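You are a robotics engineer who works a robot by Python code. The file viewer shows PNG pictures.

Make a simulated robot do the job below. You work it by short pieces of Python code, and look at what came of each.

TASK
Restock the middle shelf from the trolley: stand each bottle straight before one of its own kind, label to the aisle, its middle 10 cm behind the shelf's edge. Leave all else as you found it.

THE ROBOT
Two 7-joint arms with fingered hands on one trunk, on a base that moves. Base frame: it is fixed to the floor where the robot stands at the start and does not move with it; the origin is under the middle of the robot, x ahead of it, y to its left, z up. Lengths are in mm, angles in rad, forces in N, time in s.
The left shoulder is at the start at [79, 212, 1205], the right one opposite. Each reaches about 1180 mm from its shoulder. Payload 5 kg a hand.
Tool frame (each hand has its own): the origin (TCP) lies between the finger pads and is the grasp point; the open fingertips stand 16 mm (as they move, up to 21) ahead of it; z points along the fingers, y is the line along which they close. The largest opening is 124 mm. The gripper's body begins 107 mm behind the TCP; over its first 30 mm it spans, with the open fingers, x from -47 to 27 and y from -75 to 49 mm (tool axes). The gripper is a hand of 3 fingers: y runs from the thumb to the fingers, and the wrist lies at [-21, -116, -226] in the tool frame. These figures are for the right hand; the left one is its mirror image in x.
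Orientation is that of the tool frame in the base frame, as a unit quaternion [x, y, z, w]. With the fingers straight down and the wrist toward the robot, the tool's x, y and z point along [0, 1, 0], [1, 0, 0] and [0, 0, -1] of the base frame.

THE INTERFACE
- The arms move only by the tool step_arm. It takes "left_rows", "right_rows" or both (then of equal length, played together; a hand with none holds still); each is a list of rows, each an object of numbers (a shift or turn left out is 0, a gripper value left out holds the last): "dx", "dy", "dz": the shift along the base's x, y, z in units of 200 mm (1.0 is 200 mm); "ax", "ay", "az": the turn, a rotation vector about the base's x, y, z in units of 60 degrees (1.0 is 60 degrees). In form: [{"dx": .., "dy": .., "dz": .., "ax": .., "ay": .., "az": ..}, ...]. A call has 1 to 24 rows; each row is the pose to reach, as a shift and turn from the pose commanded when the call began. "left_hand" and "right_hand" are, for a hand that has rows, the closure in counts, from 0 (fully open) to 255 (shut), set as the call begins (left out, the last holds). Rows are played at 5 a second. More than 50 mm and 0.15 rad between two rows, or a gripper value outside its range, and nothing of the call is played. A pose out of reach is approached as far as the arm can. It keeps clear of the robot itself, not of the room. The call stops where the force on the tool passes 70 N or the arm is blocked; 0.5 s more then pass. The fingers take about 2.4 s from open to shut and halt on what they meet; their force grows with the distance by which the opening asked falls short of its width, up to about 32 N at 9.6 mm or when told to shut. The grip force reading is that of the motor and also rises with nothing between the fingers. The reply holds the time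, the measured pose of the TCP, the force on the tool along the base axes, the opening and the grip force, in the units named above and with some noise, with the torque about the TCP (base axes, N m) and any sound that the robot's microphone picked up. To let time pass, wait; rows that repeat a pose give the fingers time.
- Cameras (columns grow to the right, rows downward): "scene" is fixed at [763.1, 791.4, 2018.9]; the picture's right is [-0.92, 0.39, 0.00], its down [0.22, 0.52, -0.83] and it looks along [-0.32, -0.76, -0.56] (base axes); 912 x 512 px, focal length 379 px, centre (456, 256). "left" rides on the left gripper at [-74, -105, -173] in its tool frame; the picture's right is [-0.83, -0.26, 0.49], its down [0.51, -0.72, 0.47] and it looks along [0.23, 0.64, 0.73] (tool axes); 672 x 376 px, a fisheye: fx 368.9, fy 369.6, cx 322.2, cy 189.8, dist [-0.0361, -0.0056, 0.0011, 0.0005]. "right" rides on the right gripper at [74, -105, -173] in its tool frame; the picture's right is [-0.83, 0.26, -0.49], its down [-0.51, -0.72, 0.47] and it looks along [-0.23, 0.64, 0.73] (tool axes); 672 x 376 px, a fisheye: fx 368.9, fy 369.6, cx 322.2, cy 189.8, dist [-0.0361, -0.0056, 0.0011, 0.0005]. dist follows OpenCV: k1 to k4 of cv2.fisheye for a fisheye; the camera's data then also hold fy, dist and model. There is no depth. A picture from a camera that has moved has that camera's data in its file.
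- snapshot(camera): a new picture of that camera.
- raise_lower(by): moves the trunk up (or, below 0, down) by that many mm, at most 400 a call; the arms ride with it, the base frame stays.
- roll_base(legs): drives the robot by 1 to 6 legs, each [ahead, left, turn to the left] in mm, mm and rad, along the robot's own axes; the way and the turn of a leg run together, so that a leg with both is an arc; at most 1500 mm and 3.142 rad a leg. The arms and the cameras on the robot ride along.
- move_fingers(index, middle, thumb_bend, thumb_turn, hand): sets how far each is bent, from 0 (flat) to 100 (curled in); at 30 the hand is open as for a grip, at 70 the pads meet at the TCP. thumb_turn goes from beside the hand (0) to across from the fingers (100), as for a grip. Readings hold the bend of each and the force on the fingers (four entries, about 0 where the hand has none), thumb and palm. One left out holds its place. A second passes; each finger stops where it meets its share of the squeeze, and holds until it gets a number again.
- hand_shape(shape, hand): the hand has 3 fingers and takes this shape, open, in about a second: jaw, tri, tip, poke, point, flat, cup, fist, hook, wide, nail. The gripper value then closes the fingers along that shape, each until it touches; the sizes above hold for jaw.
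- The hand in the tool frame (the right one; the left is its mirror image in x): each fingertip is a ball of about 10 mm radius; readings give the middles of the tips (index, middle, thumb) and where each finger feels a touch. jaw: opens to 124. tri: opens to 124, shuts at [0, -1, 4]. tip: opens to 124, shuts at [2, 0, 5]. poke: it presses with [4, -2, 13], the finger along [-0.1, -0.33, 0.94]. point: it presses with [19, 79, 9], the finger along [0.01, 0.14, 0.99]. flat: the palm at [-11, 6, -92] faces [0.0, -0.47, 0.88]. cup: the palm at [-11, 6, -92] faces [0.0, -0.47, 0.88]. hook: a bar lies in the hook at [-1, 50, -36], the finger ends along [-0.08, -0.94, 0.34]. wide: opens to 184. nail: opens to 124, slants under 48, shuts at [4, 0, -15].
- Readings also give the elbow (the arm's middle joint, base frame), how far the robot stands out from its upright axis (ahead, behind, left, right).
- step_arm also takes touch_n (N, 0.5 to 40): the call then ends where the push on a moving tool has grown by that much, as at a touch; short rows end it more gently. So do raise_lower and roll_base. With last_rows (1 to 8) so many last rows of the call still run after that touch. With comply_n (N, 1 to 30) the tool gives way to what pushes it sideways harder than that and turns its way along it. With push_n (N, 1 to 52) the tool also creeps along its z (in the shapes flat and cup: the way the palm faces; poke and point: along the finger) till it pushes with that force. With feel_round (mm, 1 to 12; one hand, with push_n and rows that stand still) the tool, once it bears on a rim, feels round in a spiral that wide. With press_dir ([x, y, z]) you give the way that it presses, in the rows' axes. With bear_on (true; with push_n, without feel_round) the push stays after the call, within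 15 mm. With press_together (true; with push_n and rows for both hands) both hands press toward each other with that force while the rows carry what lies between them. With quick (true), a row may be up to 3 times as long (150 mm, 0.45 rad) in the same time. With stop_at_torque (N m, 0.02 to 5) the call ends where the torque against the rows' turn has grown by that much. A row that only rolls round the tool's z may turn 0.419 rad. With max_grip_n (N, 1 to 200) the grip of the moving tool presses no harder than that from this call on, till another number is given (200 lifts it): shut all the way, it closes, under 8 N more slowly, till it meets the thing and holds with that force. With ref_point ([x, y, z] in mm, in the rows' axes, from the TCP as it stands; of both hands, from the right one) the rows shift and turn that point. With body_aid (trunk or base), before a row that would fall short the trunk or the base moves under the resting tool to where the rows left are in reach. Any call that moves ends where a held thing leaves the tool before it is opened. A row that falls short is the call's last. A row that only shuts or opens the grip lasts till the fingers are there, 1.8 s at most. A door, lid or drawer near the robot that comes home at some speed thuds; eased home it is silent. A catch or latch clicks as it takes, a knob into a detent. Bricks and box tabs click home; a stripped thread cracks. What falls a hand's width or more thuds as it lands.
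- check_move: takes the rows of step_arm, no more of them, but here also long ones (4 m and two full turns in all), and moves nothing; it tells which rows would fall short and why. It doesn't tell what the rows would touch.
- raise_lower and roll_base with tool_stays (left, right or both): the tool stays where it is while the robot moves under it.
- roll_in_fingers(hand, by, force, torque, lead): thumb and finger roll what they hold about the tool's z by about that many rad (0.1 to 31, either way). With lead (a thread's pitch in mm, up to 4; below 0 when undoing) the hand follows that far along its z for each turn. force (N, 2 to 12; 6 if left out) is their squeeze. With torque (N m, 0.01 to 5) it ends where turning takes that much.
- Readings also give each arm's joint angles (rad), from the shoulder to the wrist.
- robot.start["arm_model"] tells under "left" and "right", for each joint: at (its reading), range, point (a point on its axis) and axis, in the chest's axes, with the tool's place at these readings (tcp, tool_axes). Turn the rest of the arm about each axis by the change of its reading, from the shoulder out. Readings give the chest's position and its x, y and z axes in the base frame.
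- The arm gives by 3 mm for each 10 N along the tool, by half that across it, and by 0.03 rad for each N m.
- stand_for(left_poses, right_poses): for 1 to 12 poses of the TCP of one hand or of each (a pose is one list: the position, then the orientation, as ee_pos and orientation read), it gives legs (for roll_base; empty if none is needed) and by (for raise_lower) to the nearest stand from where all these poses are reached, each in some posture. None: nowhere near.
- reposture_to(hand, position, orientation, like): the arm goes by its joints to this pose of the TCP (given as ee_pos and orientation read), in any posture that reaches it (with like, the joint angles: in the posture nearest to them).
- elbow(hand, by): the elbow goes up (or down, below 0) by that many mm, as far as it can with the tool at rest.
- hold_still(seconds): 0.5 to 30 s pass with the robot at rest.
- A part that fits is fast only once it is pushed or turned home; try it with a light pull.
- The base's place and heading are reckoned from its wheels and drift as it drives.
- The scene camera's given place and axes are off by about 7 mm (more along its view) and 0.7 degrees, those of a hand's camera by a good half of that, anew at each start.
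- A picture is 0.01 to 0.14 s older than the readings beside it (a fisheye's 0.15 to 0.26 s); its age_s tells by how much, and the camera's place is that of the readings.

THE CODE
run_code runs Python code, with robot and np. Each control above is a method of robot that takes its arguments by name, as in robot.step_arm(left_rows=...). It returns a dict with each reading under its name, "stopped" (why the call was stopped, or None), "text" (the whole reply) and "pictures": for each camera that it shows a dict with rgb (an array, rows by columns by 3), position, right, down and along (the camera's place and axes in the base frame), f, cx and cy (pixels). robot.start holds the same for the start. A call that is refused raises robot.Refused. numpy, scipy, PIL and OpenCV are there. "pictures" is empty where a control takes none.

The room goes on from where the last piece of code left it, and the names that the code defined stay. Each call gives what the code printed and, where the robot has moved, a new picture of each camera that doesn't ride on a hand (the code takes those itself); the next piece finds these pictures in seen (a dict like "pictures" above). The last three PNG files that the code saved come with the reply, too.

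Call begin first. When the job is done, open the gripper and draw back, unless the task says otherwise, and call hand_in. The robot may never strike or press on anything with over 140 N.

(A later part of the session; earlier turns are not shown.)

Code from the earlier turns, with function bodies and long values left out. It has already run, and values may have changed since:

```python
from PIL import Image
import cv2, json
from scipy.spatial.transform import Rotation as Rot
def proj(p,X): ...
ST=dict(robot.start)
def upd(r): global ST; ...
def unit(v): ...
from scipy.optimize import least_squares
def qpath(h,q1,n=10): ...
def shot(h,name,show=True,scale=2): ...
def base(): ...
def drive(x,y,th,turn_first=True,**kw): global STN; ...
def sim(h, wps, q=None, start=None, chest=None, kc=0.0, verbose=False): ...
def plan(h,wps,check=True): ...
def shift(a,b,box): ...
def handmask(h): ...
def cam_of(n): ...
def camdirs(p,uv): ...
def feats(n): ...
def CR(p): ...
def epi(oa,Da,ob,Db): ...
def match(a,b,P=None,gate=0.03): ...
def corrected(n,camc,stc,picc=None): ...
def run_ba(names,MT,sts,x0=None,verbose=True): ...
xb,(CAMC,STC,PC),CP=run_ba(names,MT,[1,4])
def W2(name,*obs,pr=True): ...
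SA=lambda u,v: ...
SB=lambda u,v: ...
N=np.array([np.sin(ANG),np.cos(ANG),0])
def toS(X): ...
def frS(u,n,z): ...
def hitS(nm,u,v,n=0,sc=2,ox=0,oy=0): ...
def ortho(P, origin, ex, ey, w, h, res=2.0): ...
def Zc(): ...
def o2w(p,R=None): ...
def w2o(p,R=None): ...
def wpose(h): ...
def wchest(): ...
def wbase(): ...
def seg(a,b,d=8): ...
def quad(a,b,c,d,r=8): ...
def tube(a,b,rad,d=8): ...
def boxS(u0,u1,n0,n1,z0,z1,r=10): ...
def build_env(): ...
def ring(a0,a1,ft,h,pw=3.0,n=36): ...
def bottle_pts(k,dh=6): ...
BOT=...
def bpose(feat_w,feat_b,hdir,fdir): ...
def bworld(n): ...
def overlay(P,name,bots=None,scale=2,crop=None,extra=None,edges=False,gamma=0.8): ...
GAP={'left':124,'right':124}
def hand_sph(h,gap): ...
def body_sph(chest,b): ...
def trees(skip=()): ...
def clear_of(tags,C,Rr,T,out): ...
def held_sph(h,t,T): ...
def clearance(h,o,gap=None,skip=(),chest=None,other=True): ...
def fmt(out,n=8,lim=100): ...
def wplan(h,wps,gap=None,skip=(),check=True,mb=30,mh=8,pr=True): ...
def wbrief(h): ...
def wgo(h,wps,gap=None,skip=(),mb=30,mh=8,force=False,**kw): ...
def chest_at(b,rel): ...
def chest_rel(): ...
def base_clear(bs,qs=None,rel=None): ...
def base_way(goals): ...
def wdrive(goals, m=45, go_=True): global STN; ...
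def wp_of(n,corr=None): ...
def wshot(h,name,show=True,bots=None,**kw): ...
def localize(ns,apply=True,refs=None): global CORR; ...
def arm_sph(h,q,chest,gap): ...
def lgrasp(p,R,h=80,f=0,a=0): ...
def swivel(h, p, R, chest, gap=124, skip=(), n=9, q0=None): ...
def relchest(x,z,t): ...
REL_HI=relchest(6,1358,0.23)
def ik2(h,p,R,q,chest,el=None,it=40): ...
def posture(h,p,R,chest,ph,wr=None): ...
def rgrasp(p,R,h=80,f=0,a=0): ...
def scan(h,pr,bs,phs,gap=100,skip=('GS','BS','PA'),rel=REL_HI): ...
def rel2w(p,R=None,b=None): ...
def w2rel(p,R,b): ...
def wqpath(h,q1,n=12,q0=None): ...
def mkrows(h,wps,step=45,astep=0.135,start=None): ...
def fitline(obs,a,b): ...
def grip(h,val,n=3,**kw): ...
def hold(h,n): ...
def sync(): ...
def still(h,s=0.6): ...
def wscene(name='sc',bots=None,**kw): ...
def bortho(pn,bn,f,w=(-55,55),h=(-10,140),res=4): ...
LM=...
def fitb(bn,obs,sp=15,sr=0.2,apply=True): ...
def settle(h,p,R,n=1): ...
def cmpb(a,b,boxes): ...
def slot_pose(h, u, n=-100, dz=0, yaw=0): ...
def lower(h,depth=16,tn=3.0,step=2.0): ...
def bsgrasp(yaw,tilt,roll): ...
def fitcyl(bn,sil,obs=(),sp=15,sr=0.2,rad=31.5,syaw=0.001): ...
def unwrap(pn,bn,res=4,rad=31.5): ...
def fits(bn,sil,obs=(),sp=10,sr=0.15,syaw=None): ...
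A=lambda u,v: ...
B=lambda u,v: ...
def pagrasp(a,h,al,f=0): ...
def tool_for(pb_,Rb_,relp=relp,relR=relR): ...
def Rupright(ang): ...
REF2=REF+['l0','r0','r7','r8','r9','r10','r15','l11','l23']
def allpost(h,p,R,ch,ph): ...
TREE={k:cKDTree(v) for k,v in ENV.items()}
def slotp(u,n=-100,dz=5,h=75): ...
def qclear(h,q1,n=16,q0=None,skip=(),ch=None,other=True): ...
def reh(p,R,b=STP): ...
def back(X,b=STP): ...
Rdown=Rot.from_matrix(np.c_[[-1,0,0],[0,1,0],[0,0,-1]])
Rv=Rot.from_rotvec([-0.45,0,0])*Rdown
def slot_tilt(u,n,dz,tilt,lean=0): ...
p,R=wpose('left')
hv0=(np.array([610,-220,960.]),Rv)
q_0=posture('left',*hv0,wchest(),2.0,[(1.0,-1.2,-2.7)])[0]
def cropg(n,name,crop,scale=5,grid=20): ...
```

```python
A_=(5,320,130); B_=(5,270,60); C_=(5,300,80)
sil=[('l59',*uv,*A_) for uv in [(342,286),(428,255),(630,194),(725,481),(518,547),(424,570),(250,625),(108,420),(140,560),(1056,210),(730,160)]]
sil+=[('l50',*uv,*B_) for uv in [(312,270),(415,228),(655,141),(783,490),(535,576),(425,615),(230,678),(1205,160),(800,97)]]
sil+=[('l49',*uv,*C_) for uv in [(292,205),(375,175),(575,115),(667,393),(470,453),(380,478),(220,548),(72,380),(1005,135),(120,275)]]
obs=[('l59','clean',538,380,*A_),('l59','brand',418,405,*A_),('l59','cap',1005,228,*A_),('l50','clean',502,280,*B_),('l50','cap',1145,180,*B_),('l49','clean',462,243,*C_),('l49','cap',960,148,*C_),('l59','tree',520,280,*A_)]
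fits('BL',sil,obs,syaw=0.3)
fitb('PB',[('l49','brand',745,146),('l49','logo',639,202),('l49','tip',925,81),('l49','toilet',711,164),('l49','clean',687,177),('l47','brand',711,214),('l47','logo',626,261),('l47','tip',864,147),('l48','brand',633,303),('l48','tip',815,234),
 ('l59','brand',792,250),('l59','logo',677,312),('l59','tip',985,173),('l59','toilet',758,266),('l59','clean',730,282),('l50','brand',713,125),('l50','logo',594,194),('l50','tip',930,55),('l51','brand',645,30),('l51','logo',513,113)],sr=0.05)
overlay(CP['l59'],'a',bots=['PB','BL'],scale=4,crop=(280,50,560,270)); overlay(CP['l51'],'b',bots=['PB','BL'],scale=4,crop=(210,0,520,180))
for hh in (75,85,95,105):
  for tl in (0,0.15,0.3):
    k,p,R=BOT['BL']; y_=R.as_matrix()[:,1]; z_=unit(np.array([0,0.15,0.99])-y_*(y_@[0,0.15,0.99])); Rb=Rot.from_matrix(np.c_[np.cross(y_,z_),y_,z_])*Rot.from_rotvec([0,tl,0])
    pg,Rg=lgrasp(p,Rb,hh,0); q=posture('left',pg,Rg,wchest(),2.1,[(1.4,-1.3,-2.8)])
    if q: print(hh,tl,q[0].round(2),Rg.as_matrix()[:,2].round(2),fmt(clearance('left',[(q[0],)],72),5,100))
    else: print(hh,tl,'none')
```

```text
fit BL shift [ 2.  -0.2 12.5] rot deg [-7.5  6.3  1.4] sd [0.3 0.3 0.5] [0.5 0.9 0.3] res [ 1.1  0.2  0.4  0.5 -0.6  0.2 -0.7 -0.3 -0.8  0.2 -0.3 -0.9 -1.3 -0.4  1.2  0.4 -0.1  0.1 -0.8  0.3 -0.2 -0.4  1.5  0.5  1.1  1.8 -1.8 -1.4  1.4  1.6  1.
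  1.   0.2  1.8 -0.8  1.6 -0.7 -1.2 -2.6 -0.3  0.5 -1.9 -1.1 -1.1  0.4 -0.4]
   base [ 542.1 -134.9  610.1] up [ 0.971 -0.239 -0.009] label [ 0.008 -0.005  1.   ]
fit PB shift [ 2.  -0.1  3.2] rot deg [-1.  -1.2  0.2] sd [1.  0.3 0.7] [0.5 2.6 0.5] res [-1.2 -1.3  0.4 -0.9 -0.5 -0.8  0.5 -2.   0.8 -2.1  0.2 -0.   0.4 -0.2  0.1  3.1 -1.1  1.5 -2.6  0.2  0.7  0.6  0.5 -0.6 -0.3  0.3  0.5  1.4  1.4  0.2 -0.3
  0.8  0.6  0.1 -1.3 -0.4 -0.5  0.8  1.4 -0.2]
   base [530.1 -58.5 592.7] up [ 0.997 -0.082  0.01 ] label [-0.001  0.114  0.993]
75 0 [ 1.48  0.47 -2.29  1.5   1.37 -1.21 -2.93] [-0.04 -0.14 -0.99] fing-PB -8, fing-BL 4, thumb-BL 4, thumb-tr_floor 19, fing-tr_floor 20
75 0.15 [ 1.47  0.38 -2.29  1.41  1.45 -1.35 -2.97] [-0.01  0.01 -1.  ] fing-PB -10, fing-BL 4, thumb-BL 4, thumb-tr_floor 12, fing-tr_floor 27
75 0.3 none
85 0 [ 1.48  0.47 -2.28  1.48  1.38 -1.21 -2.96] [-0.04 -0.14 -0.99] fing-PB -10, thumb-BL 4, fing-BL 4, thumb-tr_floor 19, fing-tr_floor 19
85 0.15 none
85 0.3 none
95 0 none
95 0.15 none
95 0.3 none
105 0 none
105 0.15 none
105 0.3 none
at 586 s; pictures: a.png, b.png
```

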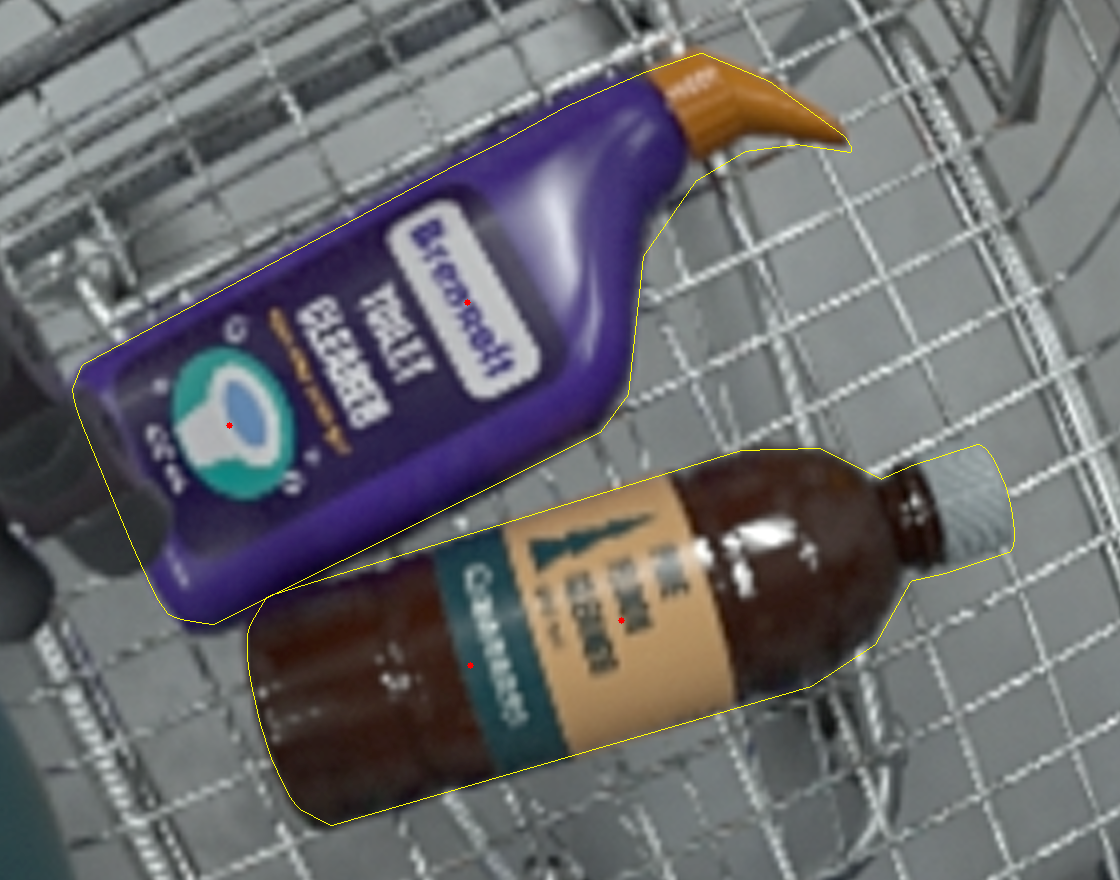

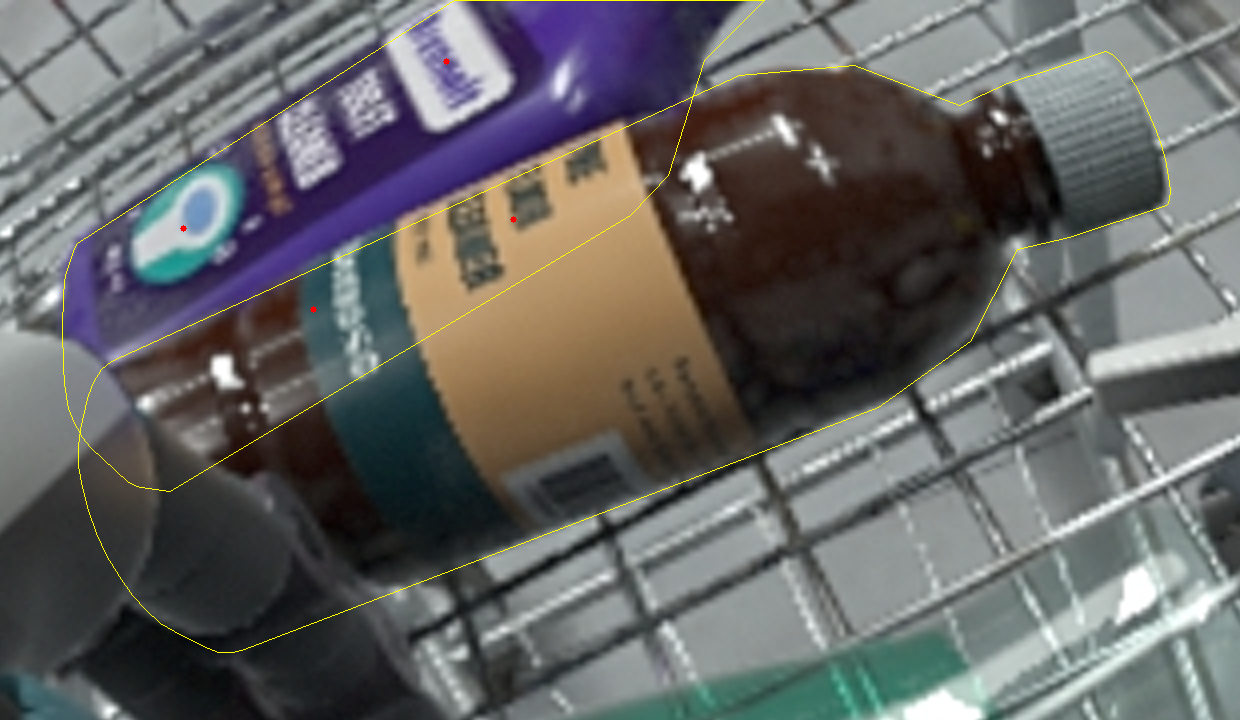

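```python
k,pP,RP=BOT['PB']; k,pB,RB=BOT['BL']
gN=lgrasp(pP,RP,178,3,-25)
piv=pP+RP.apply([42,20,0]); nrm=RP.as_matrix()[:,2]
def about(pr,ang): 
    D=Rot.from_rotvec(nrm*ang); return piv+D.apply(pr[0]-piv),D*pr[1]
gB=lgrasp(pB,RB,85,2)
for b in [tuple(wbase().round(2)),(130,70,-0.95),(140,90,-1.1),(160,70,-1.05),(120,40,-1.0)]:
    ch=chest_at(b,REL_HI); print(b,fmt({k_:v for k_,v in base_clear([b],None,REL_HI).items() if k_[0][0]!='L'},4,150))
    for nme,pr,gap in (('neck',gN,55),('neck+',about(gN,0.3),55),('BL',gB,72)):
        q=posture('left',*pr,ch,2.05,[(1.4,-1.3,-2.8)])
        if q: print('    ',nme,q[0].round(2),fmt(clearance('left',[(q[0],)],gap,('PB',),ch),6,80))
        else: print('    ',nme,'none')
```

```text
(np.float64(102.2), np.float64(71.6), np.float64(-0.81)) body-handle 95, Rwrist-tags 107, Rfing-low 124, Rfore-tags 126
     neck none
     neck+ [ 1.29  0.78 -2.05  1.46  1.4  -1.24 -2.87] fing-tr_back 3, elbow-handle 14, fore-tr_back 17, thumb-tr_floor 25, fing-tr_floor 28, palm-seat 36
     BL none
(130, 70, -0.95) body-handle 64, body-tr_back 105, body-tr_floor 106, body-tr_near 106
     neck [ 1.26  0.86 -2.03  1.56  1.22 -1.27 -2.92] thumb-tr_floor 22, fing-tr_floor 26, cam-tr_far 34, elbow-handle 37, thumb-BL 41, fing-tr_back 46
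     neck+ [ 1.18  0.94 -1.95  1.58  1.34 -1.22 -2.77] fing-tr_back 3, elbow-handle 16, fore-tr_back 18, thumb-tr_floor 25, fing-tr_floor 28, palm-seat 36
     BL [ 1.41  0.54 -2.21  1.49  1.4  -1.36 -2.88] thumb-BL 4, fing-BL 4, thumb-tr_floor 14, fing-tr_floor 28, palm-BL 57, wrist-tr_near 77
(140, 90, -1.1) body-handle 53, body-tr_back 95, body-tr_floor 96, body-tr_near 96
     neck [ 1.15  0.99 -1.91  1.61  1.2  -1.26 -2.86] thumb-tr_floor 22, fing-tr_floor 26, cam-tr_far 34, elbow-handle 40, thumb-BL 41, fing-tr_back 46
     neck+ [ 1.02  1.06 -1.79  1.63  1.31 -1.21 -2.71] fing-tr_back 3, elbow-handle 16, fore-tr_back 19, thumb-tr_floor 25, fing-tr_floor 28, palm-seat 36
     BL [ 1.37  0.67 -2.16  1.54  1.4  -1.35 -2.83] thumb-BL 4, fing-BL 4, thumb-tr_floor 14, fing-tr_floor 28, palm-BL 57, wrist-tr_near 78
(160, 70, -1.05) body-handle 34, body-tr_floor 77, body-tr_near 77, body-tr_back 78
     neck [ 1.18  0.95 -1.97  1.65  1.18 -1.26 -2.82] thumb-tr_floor 22, fing-tr_floor 26, cam-tr_far 34, thumb-BL 41, elbow-handle 42, fing-tr_back 46
     neck+ [ 1.06  1.03 -1.85  1.67  1.29 -1.21 -2.68] fing-tr_back 3, elbow-handle 16, fore-tr_back 20, thumb-tr_floor 25, fing-tr_floor 28, palm-seat 36
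     BL [ 1.39  0.62 -2.21  1.58  1.39 -1.34 -2.78] thumb-BL 4, fing-BL 4, thumb-tr_floor 14, fing-tr_floor 28, palm-BL 57, wrist-tr_near 78
(120, 40, -1.0) body-handle 78, Rfing-low 102, Rwrist-tags 106, body-tr_floor 112
     neck [ 1.16  0.98 -1.92  1.6   1.16 -1.27 -2.93] thumb-tr_floor 22, fing-tr_floor 26, cam-tr_far 34, elbow-handle 37, thumb-BL 41, fing-tr_back 46
     neck+ [ 1.04  1.05 -1.8   1.62  1.27 -1.23 -2.79] fing-tr_back 3, elbow-handle 15, fore-tr_back 17, thumb-tr_floor 25, fing-tr_floor 28, palm-seat 36
     BL [ 1.37  0.66 -2.18  1.56  1.34 -1.36 -2.86] thumb-BL 4, fing-BL 4, thumb-tr_floor 14, fing-tr_floor 28, palm-BL 57, wrist-tr_near 77
at 586 s; pictures: none, as the robot has not moved
```

```python
ST2=(122,45,-1.02); ch=chest_at(ST2,REL_HI)
print(fmt({k_:v for k_,v in base_clear([ST2],None,REL_HI).items() if k_[0][0]!='L'},4,150))
PB0=BOT['PB']
def pb_new(sh,ang):
    D=Rot.from_rotvec(nrm*ang); p1=pP-RP.apply([0,sh,0]); return piv+D.apply(p1-piv),D*RP
for sh,ang in ((45,0.1),(55,0.1),(45,0.17),(35,0.2),(55,0.15)):
    p1,R1=pb_new(sh,ang); BOT['PB']=('P',p1,R1); X=bworld('PB')
    print(sh,ang,'walls',{k_:round(TREE[k_].query(X)[0].min()) for k_ in ('tr_near','tr_back')})
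    for nme,pr,gap,sk in (('neck',lgrasp(p1,R1,172,3,-22),60,('PB',)),('BL90',lgrasp(pB,RB,90,2),74,('BL',)),('PB',lgrasp(p1,R1,75,3),100,('PB','BL'))):
        q=posture('left',*pr,ch,2.25,[(1.4,-1.3,-2.8)])
        if q: print('    ',nme,q[0].round(2),fmt(clearance('left',[(q[0],)],gap,sk,ch),6,80))
        else: print('    ',nme,'none')
BOT['PB']=PB0
```

```text
body-handle 76, Rfing-low 109, body-tr_floor 110, body-tr_near 110
45 0.1 walls {'tr_near': 28, 'tr_back': 85}
     neck [ 1.35  0.9  -2.26  1.69  1.29 -1.1  -2.7 ] thumb-tr_floor 22, fing-tr_floor 26, fing-tr_back 37, thumb-BL 38, fing-seat 67, palm-seat 70
     BL90 [ 1.49  0.59 -2.39  1.56  1.47 -1.22 -2.84] fing-PB 3, thumb-tr_floor 13, fing-tr_floor 28
     PB [ 1.42  0.73 -2.41  1.79  1.31 -1.04 -2.45] thumb-tr_floor 18, fing-tr_floor 24, wrist-tr_near 39, fore-tr_near 58, fing-tr_back 60, palm-tr_near 60
55 0.1 walls {'tr_near': 18, 'tr_back': 86}
     neck [ 1.36  0.89 -2.27  1.71  1.29 -1.1  -2.67] thumb-tr_floor 22, fing-tr_floor 26, thumb-BL 35, fing-tr_back 38, fing-seat 68, palm-seat 71
     BL90 [ 1.49  0.59 -2.39  1.56  1.47 -1.22 -2.84] fing-PB 8, thumb-tr_floor 13, fing-tr_floor 28
     PB [ 1.43  0.71 -2.42  1.8   1.31 -1.03 -2.42] thumb-tr_floor 18, fing-tr_floor 24, wrist-tr_near 30, fore-tr_near 48, palm-tr_near 50, fing-tr_back 61
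45 0.17 walls {'tr_near': 25, 'tr_back': 77}
     neck [ 1.34  0.92 -2.25  1.69  1.32 -1.09 -2.67] thumb-tr_floor 23, fing-tr_floor 26, fing-tr_back 30, thumb-BL 44, fing-seat 62, palm-seat 64
     BL90 [ 1.49  0.59 -2.39  1.56  1.47 -1.22 -2.84] fing-PB 7, thumb-tr_floor 13, fing-tr_floor 28
     PB [ 1.42  0.74 -2.4   1.78  1.35 -1.01 -2.42] thumb-tr_floor 18, fing-tr_floor 24, wrist-tr_near 44, fing-tr_back 59, fore-tr_near 63, palm-tr_near 65
35 0.2 walls {'tr_near': 33, 'tr_back': 71}
     neck [ 1.33  0.94 -2.23  1.68  1.34 -1.08 -2.68] thumb-tr_floor 23, fing-tr_back 26, fing-tr_floor 26, thumb-BL 51, fing-seat 57, palm-seat 59
     BL90 [ 1.49  0.59 -2.39  1.56  1.47 -1.22 -2.84] fing-PB 5, thumb-tr_floor 13, fing-tr_floor 28
     PB [ 1.42  0.76 -2.38  1.77  1.37 -1.01 -2.44] thumb-tr_floor 19, fing-tr_floor 24, wrist-tr_near 56, fing-tr_back 57, palm-tr_near 75, fore-tr_near 75
55 0.15 walls {'tr_near': 16, 'tr_back': 81}
     neck [ 1.35  0.9  -2.26  1.71  1.31 -1.09 -2.65] thumb-tr_floor 22, fing-tr_floor 26, fing-tr_back 33, thumb-BL 39, fing-seat 65, palm-seat 67
     BL90 [ 1.49  0.59 -2.39  1.56  1.47 -1.22 -2.84] fing-PB 11, thumb-tr_floor 13, fing-tr_floor 28
     PB [ 1.43  0.71 -2.41  1.8   1.34 -1.01 -2.4 ] thumb-tr_floor 18, fing-tr_floor 24, wrist-tr_near 33, fore-tr_near 51, palm-tr_near 54, fing-tr_back 61
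at 586 s; pictures: none, as the robot has not moved
```

```python
wgo('left',[(np.array([620,-130,960.]),Rv)])
wdrive([ST2]); wbrief('left')
wshot('left','l60',show=False)
wgo('left',[(np.array([590,-170,850.]),Rv)]); still('left'); wshot('left','l61',show=False)
localize(['l60','l61'],refs=REF2+['l46','l47','l48','l49','l59']); print(wbase()); overlay(CP['l61'],'l61',bots=['PB','BL'],edges=True)
```

```text
PLAN left ok q [ 1.83  1.01 -1.93  2.2   1.46 -1.46 -2.71] err 0 el [ 749.  260. 1344.] |  | every row is in reach
["left joints allow a turn about the tool's z of: [0.873, -3.84]"]
left W p [ 622.6 -132.5  959.5] x [-1.    -0.001 -0.002] y [-0.     0.9   -0.437] z [ 0.002 -0.437 -0.9  ] 
   F [0.5, 0.6, 0.7] T [0.01, 0.0, 0.01] gap 106.5 ff [0.1, 0.1, 0.0, 0.0, 0.0, 0.1] q [ 1.9   0.99 -2.01  2.19  1.48 -1.42 -2.71] el [ 750.  254. 1363.] stop None
DRIVE ok body-handle 76, Rwrist-tags 104, Rfing-low 106, body-tr_floor 110, body-tr_near 110, body-tr_back 113, Rpalm-low 119, Rfore-tags 122
base W [122.724  37.947  -1.026] stopped None []
left W p [ 586.  -267.7  960.6] x [-0.977  0.215 -0.003] y [ 0.195  0.878 -0.438] z [-0.092 -0.428 -0.899] 
   F [-0.6, -1.2, -0.5] T [0.01, 0.03, 0.0] gap 106.5 ff [0.0, 0.0, 0.1, 0.0, 0.1, 0.0] q [ 1.9   1.   -2.01  2.19  1.48 -1.42 -2.71] el [ 791.   81. 1359.] stop None
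PLAN left ok q [ 1.65  1.13 -2.04  2.24  1.23 -1.31 -2.5 ] err 0 el [ 793.  152. 1298.] |  | every row is in reach
["left joints allow a turn about the tool's z of: [1.222, -2.269]"]
left W p [ 590.7 -170.2  848.3] x [-1.     0.003 -0.001] y [ 0.003  0.899 -0.439] z [-0.001 -0.439 -0.899] 
   F [-1.0, -0.2, 0.6] T [0.06, 0.04, 0.01] gap 106.5 ff [0.1, 0.0, 0.1, 0.0, 0.0, 0.1] q [ 1.72  1.12 -2.12  2.24  1.24 -1.27 -2.5 ] el [ 794.  144. 1309.] stop None
left mean F [0.5, -0.5, 1.4] T [-0.03, 0.01, -0.01] gap 106.5 ff [0.0, 0.0, 0.0, 0.1, 0.1, 0.0]
LOC matches 1652 inl 0.77 delta [-0.3  0.9  0.9] sd [0.8 1.1 1.4] pic [-1.2  0.7  0.9  0.2 -0.   1.2 -1.1  1.  -1.  -0.2  0.   0.7]
[122.42   38.809  -1.025]
at 593 s; pictures: scene, l61.png
```

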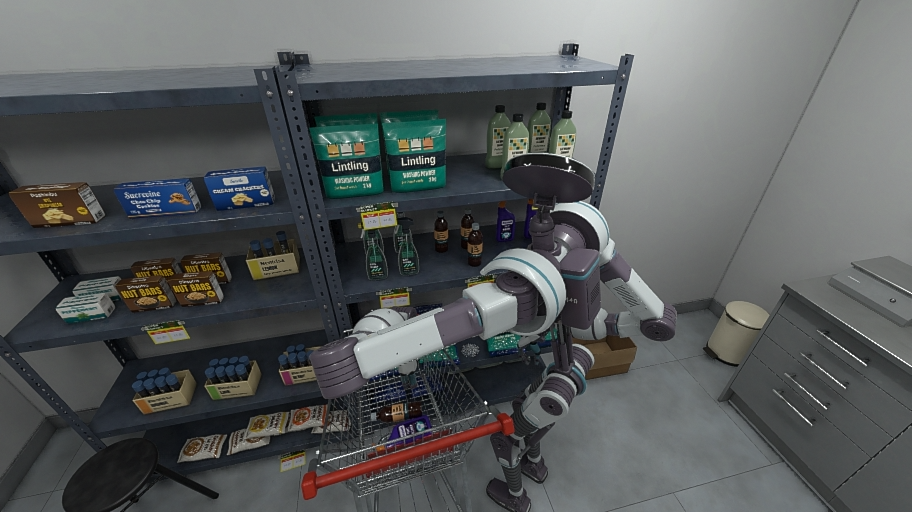

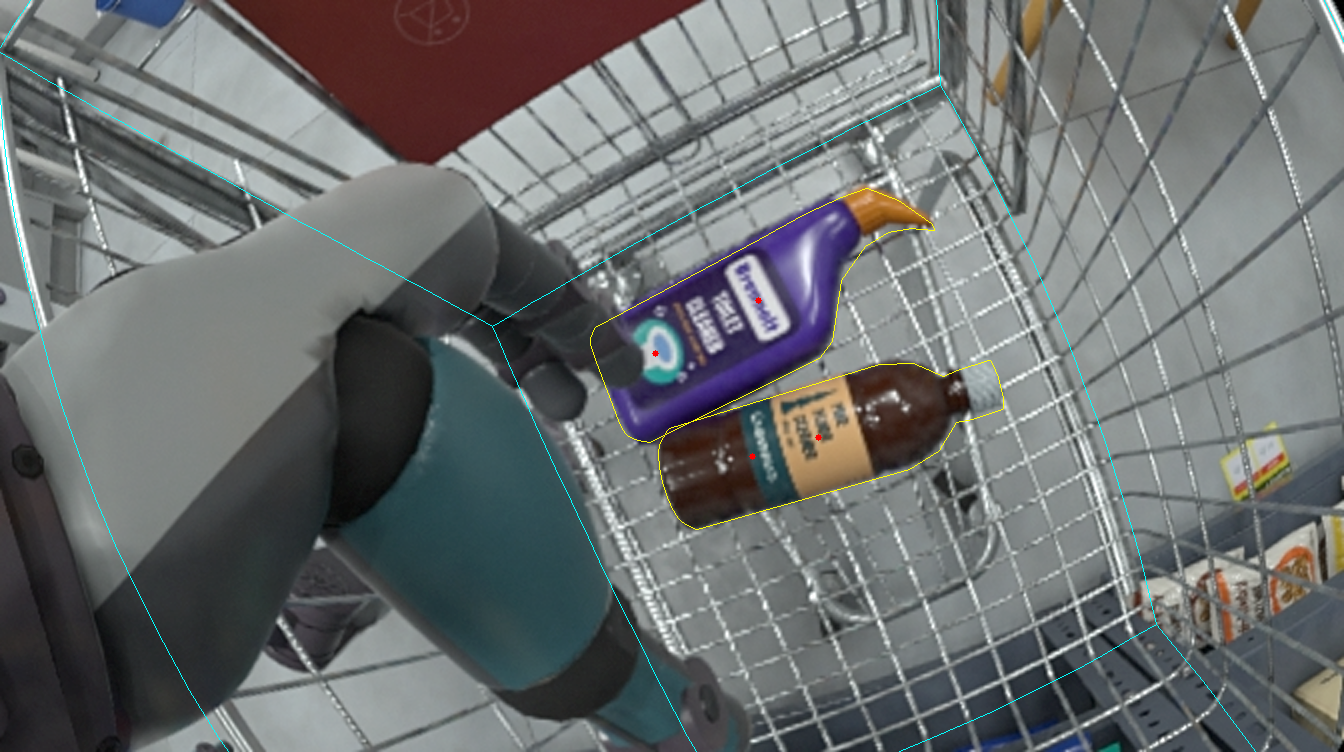

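```python
gN=lgrasp(pP,RP,174,3,-22)
grip('left',110,4)
pre=(gN[0]-gN[1].apply([0,0,70]),gN[1])
wgo('left',[(np.array([670,-120,800.]),gN[1])])
r=upd(robot.elbow(hand='left',by=45)); wbrief('left')
wgo('left',[pre],step=25); still('left'); wshot('left','l62',bots=['PB','BL'],edges=True)
wplan('left',[gN])
```

```text
left gap 70.5 gf 0.1 ff [0.0, 0.1, 0.0, 0.1, 0.0, 0.0] F [-0.4, 0.5, -0.1] T [-0.02, 0.01, 0.02] tips [[-8.2, 44.2, 5.3], [16.5, 45.4, 4.4], [0.3, -46.2, 4.4]] stop None
PLAN left ok q [ 1.63  1.07 -2.1   1.99  1.37 -1.5  -2.77] err 0 el [ 792.  125. 1287.] |  | every row is in reach
["left joints allow a turn about the tool's z of: [0.698, -2.793]"]
left W p [ 668.8 -121.1  800.9] x [-0.997  0.078  0.   ] y [ 0.077  0.991 -0.11 ] z [-0.009 -0.11  -0.994] 
   F [-1.4, -0.3, 1.2] T [-0.02, 0.04, 0.02] gap 70.4 ff [0.0, 0.0, 0.0, 0.1, 0.0, 0.1] q [ 1.71  1.04 -2.19  1.99  1.41 -1.45 -2.77] el [ 793.  110. 1301.] stop None
left W p [ 668.4 -121.1  800.6] x [-0.997  0.082 -0.006] y [ 0.082  0.991 -0.11 ] z [-0.003 -0.11  -0.994] 
   F [0.0, -0.1, 0.1] T [0.03, 0.0, -0.01] gap 70.4 ff [0.0, 0.0, 0.0, 0.0, 0.0, 0.0] q [ 1.88  0.95 -2.44  1.99  1.49 -1.31 -2.74] el [ 793.   67. 1347.] stop None
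PLAN left ok q [ 1.48  1.04 -2.25  1.79  1.26 -1.22 -2.83] err 0 el [ 784.  127. 1245.] | cam-tr_far 45, thumb-PB 48, fing-PB 51, fing-seat 52, fing-tr_back 53, thumb-BL 59, fore-tr_far 85, palm-seat 85 | every row is in reach
["left joints allow a turn about the tool's z of: [0.698, -2.618]"]
left W p [706.  -42.9 666.2] x [-0.997  0.081 -0.01 ] y [ 0.082  0.99  -0.111] z [ 0.001 -0.112 -0.994] 
   F [0.1, -0.2, -0.4] T [-0.03, 0.0, -0.02] gap 70.4 ff [0.0, 0.0, 0.0, 0.0, 0.0, 0.1] q [ 1.45  1.06 -2.19  1.8   1.24 -1.25 -2.84] el [ 785.  136. 1239.] stop None
left mean F [-0.3, 0.1, -0.7] T [0.01, -0.02, 0.0] gap 70.4 ff [0.1, 0.1, 0.1, 0.0, 0.0, 0.0]
PLAN left ok q [ 1.31  0.97 -2.12  1.64  1.22 -1.19 -2.87] err 0 el [ 769.  109. 1188.] | thumb-PB 10, fing-PB 15, thumb-tr_floor 22, fing-tr_floor 26, thumb-BL 32, cam-tr_far 38, fing-tr_back 46, fing-seat 54 | every row is in reach
at 600 s; pictures: scene, l62.png
```

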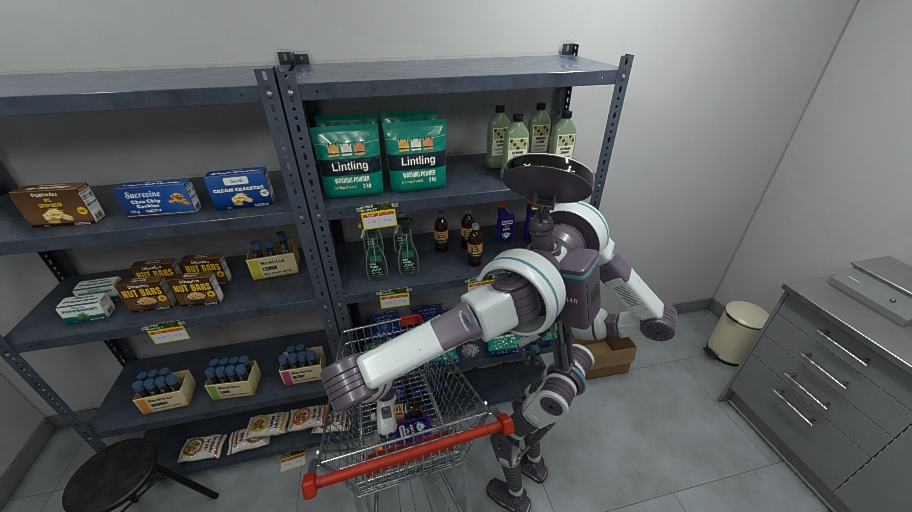

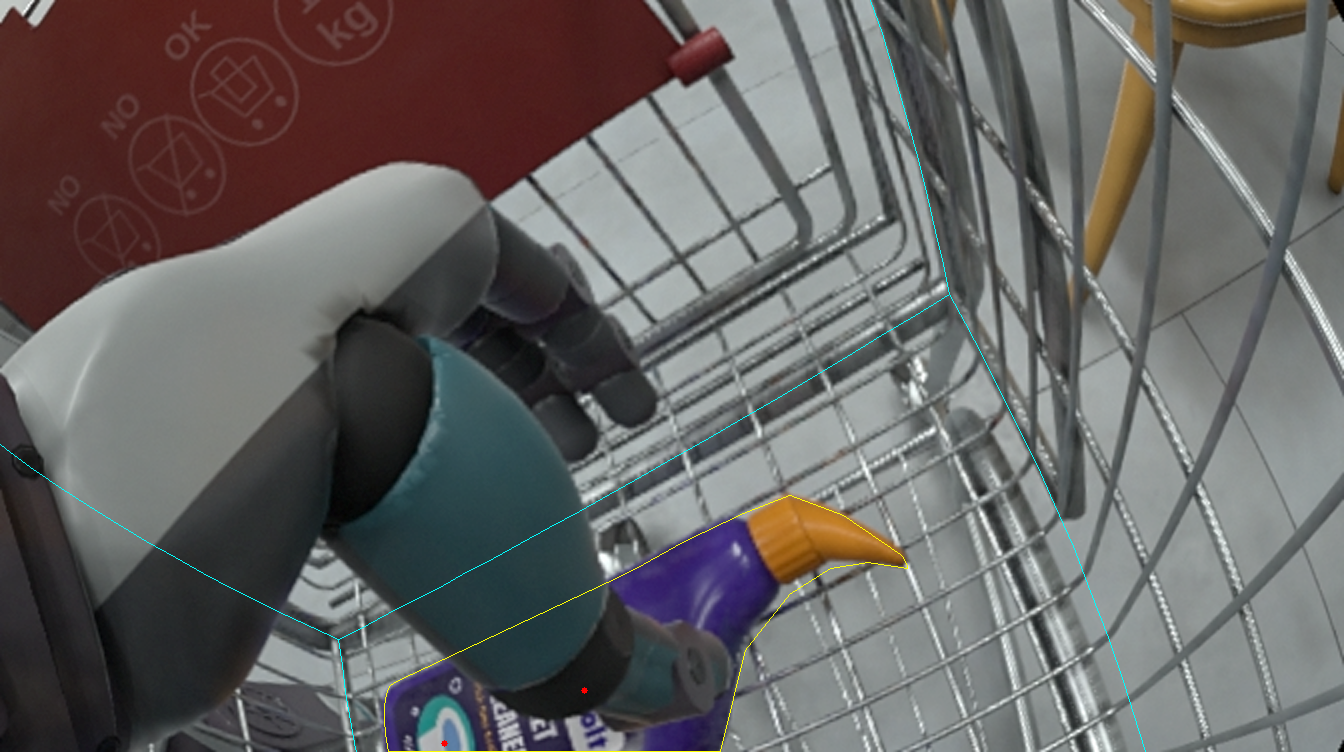

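```python
wgo('left',[gN],step=12,touch_n=4)
print(fmt(clearance('left',[(np.array(ST['left_joint angles']),)],60,('PB',)),10,100))
grip('left',255,8,max_grip_n=18); still('left'); wshot('left','l63',bots=['PB','BL'],edges=True)
def neckp(f): return lgrasp(*pb_new(46*f,0.2*f),174,3,-22)
GAP['left']=45
wplan('left',[neckp(f) for f in (0.33,0.66,1)],skip=('PB',))
```

```text
PLAN left ok q [ 1.31  0.97 -2.12  1.64  1.22 -1.19 -2.87] err 0 el [ 769.  109. 1188.] | thumb-PB 10, fing-PB 15, thumb-tr_floor 22, fing-tr_floor 26, thumb-BL 32, cam-tr_far 38, fing-tr_back 46, fing-seat 54 | every row is in reach
["left joints allow a turn about the tool's z of: [0.873, -4.363]"]
left W p [705.9 -49.9 594.2] x [-0.997  0.081 -0.01 ] y [ 0.082  0.991 -0.109] z [ 0.001 -0.11  -0.994] 
   F [-0.3, 0.3, 0.1] T [0.0, 0.02, 0.01] gap 70.4 ff [0.0, 0.1, 0.1, 0.0, 0.0, 0.0] q [ 1.33  0.95 -2.17  1.63  1.24 -1.16 -2.86] el [ 768.   98. 1192.] stop None
thumb-tr_floor 20, fing-tr_floor 24, thumb-BL 35, cam-tr_far 37, fing-tr_back 48, fore-tr_far 66, fing-seat 77, palm-seat 79, palm-tr_back 80, elbow-handle 83
left gap 36.2 gf 18.7 ff [6.4, 8.3, 0.0, 0.0, 13.1, 0.0] F [2.4, -0.2, 0.3] T [-0.01, 0.03, 0.04] tips [[-8.7, 20.8, 4.5], [15.8, 28.3, 4.6], [-1.0, -32.3, 2.8]] stop None
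left mean F [1.4, 0.3, 0.7] T [-0.03, 0.06, 0.09] gap 35.5 ff [6.4, 8.7, 0.1, 0.0, 14.9, 0.0]
PLAN left ok q [ 1.24  0.99 -2.08  1.72  1.27 -1.16 -2.67] err 0 el [ 765.  127. 1177.] | thumb-tr_floor 23, fing-tr_floor 26, fing-tr_back 30, thumb-BL 47, cam-tr_far 52, elbow-handle 56, fing-seat 60, palm-seat 61 | every row is in reach
at 607 s; pictures: scene, l63.png
```

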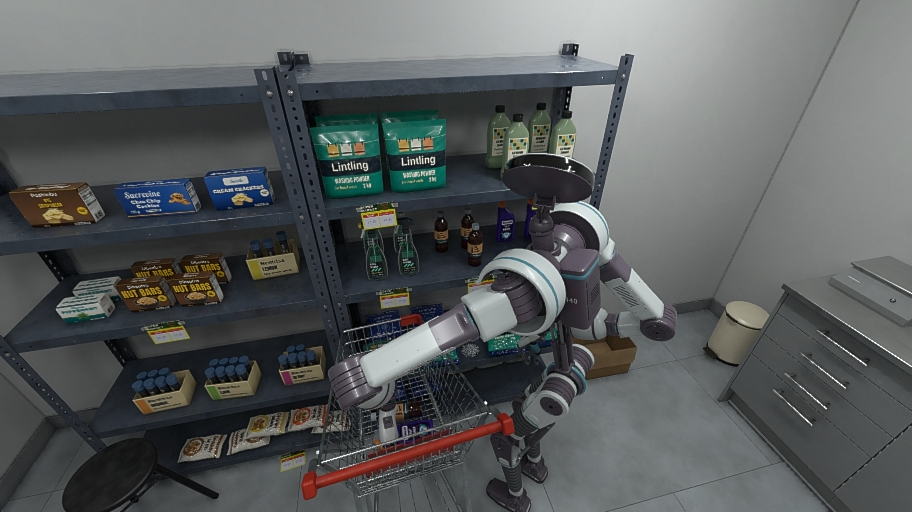

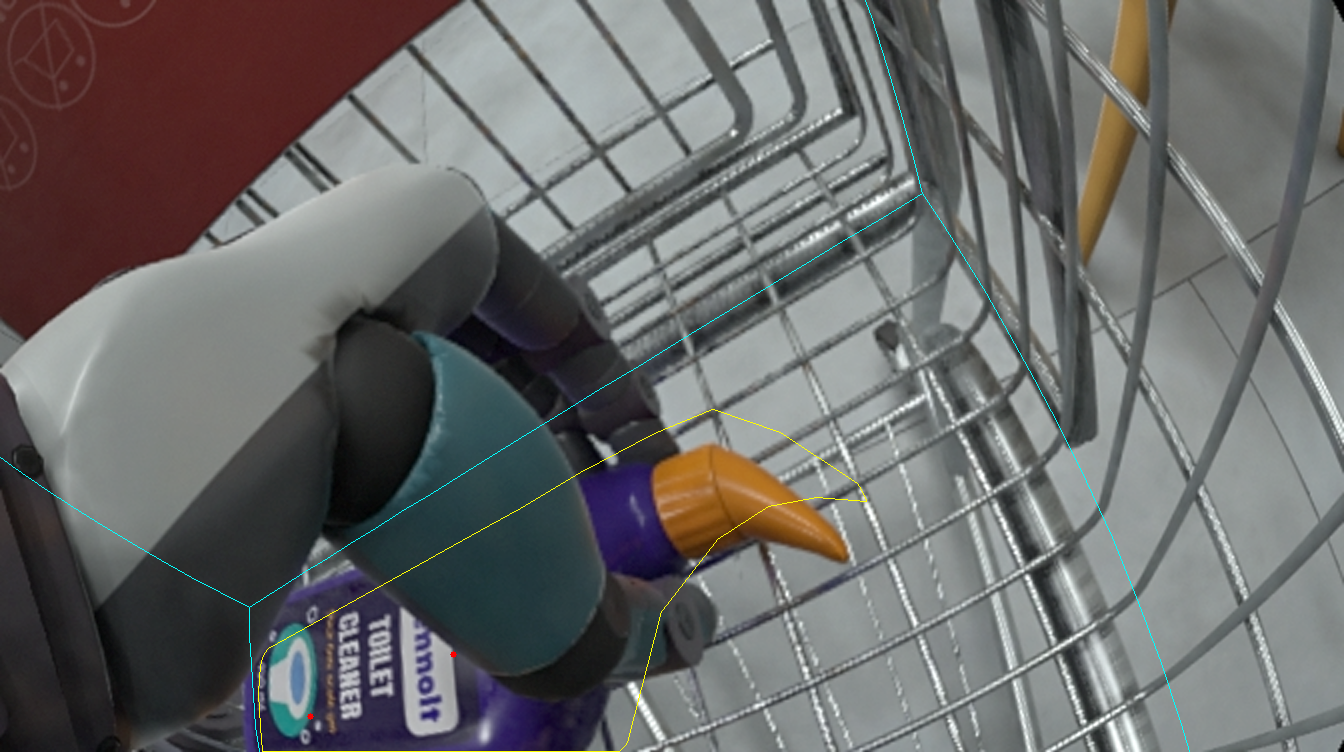

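```python
def fitplane(bn,obs,nrm_=None,sp=60):
    # bottle stays lying on the basket floor: shift in the plane and turn about its normal
    k,p0,R0=BOT[bn]; n_=R0.as_matrix()[:,2]; c=np.array([0,100,0.])
    def PR(x): R=R0*Rot.from_rotvec([0,0,x[2]/100]); return p0+R0.apply(c+[x[0],x[1],0])-R.apply(c),R
    def f(x):
        p,R=PR(x); r=[]
        for t in obs:
            n,l,u,v=t[:4]; sc,ox,oy=t[4:] if len(t)>4 else (2,0,0)
            r+=list(proj(CP[n],p+R.apply(LM[k][l]))-[(u+.5)/sc-.5+ox,(v+.5)/sc-.5+oy])
        return np.array(r)
    s=least_squares(f,np.zeros(3)); p,R=PR(s.x); BOT[bn]=(k,p,R)
    print('fit',bn,s.x[:2].round(1),'deg %.1f'%np.degrees(s.x[2]/100),'res',s.fun.round(1),'base',p.round(1),'up',R.as_matrix()[:,1].round(3))
fitplane('PB',[('l63','tip',844,560),('l63','logo',290,684),('l63','toilet',381,658),('l63','clean',348,667),('l63','capb',672,510)])
overlay(CP['l63'],'a',bots=['PB','BL']); wscene('sc',bots=['PB','BL'],scale=6,crop=(340,360,470,470))
```

```text
fit PB [ -8.  -10.6] deg -8.3 res [-2.8 -1.9  3.1 -1.8  1.   0.8  2.1  0.1  0.4  3.7] base [522.5 -35.6 590. ] up [ 0.974 -0.224  0.027]
at 607 s; pictures: a.png, sc.png
```

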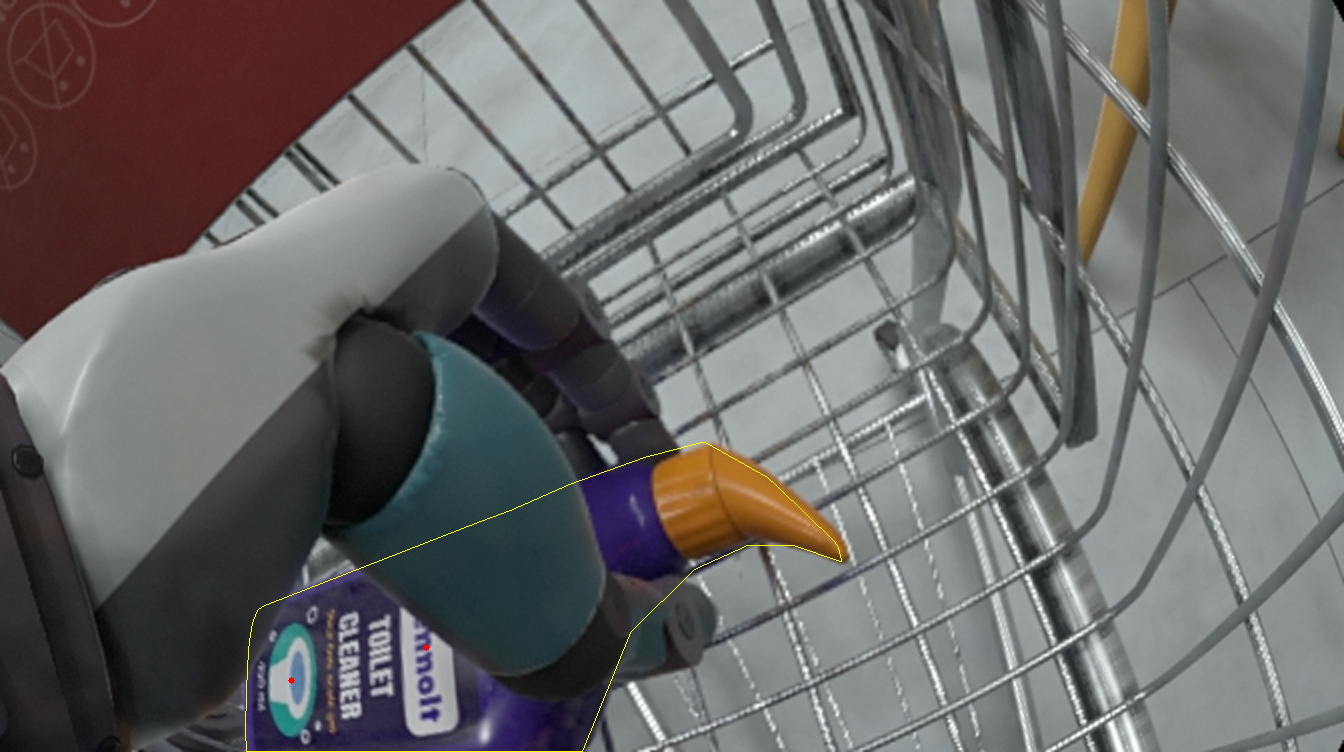

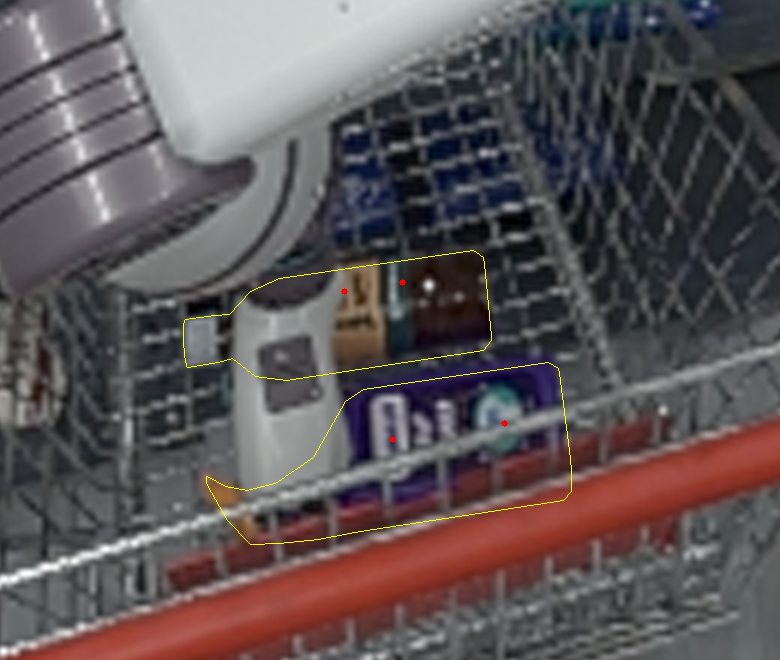

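```python
a=overlay(CP['s2'],None,bots=['BL'],scale=8,crop=(360,390,440,440)); b=overlay(CP['sc'],None,bots=['BL','PB'],scale=8,crop=(360,390,440,440))
Image.fromarray(np.concatenate([a,b],1)).save('a.png')
```

```text
at 607 s; pictures: a.png
```

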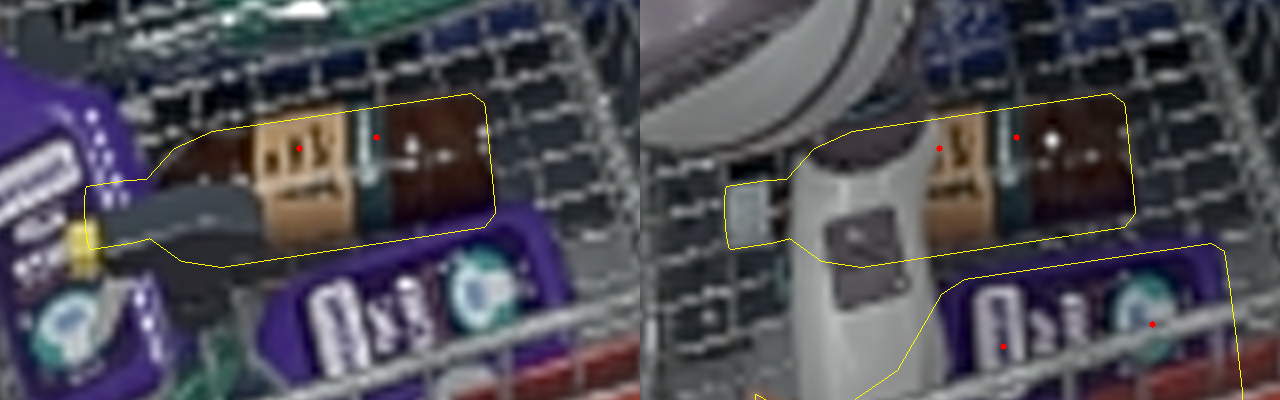

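```python
k,p1,R1=BOT['PB']; pv=p1+R1.apply([0,30,0]); t0,T0=gN
def sw(f):
    D=Rot.from_rotvec(nrm*0.2*f); return pv+D.apply(t0-pv)+[-12*f,0,0],D*T0
wgo('left',[sw(0.5),sw(1)],skip=('PB',),step=6,astep=0.03,touch_n=12)
still('left'); wshot('left','l64',bots=[],show=False)
D=Rot.from_rotvec(nrm*0.2); BOT['PB']=('P',pv+D.apply(p1-pv)+[-12,0,0],D*R1)
grip('left',125,5,max_grip_n=200)
overlay(CP['l64'],'l64',bots=['PB','BL'],edges=True)
p_,R_=wpose('left'); wplan('left',[(p_-R_.apply([0,0,50]),R_),(np.array([590,-150,800.]),Rv)])
```

```text
PLAN left ok q [ 1.24  1.02 -2.06  1.65  1.3  -1.16 -2.78] err 0 el [ 768.  139. 1185.] | fing-tr_back 22, thumb-tr_floor 22, fing-tr_floor 25, cam-tr_far 37, thumb-BL 47, fing-seat 51, palm-seat 52, palm-tr_back 53 | every row is in reach
["left joints allow a turn about the tool's z of: [1.222, -4.363]"]
left W p [692.8 -22.5 591.6] x [-0.993 -0.118  0.009] y [-0.118  0.986 -0.116] z [ 0.004 -0.116 -0.993] 
   F [1.0, -1.3, 4.6] T [-0.04, 0.02, 0.12] gap 33.8 ff [6.2, 7.7, 0.0, 0.0, 15.9, 0.0] q [ 1.29  1.   -2.13  1.64  1.33 -1.12 -2.78] el [ 769.  127. 1192.] stop None
left mean F [1.6, -2.2, 4.1] T [-0.05, 0.03, 0.09] gap 33.8 ff [6.2, 7.7, 0.0, 0.0, 15.9, 0.0]
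left gap 61.7 gf 0.0 ff [0.0, 0.0, 0.0, 0.1, 0.0, 0.0] F [0.3, -0.1, 0.6] T [-0.03, -0.01, 0.03] tips [[-9.0, 40.9, 4.8], [15.5, 41.1, 5.0], [-0.2, -42.3, 3.9]] stop None
PLAN left ok q [ 1.38  1.16 -1.84  2.21  1.11 -1.32 -2.54] err 0 el [ 783.  181. 1246.] | fing-PB 10, thumb-PB 16, fing-tr_back 22, fing-seat 27, thumb-tr_floor 40, cam-tr_far 40, fing-tr_floor 43, palm-seat 56 | every row is in reach
at 613 s; pictures: scene, l64.png
```

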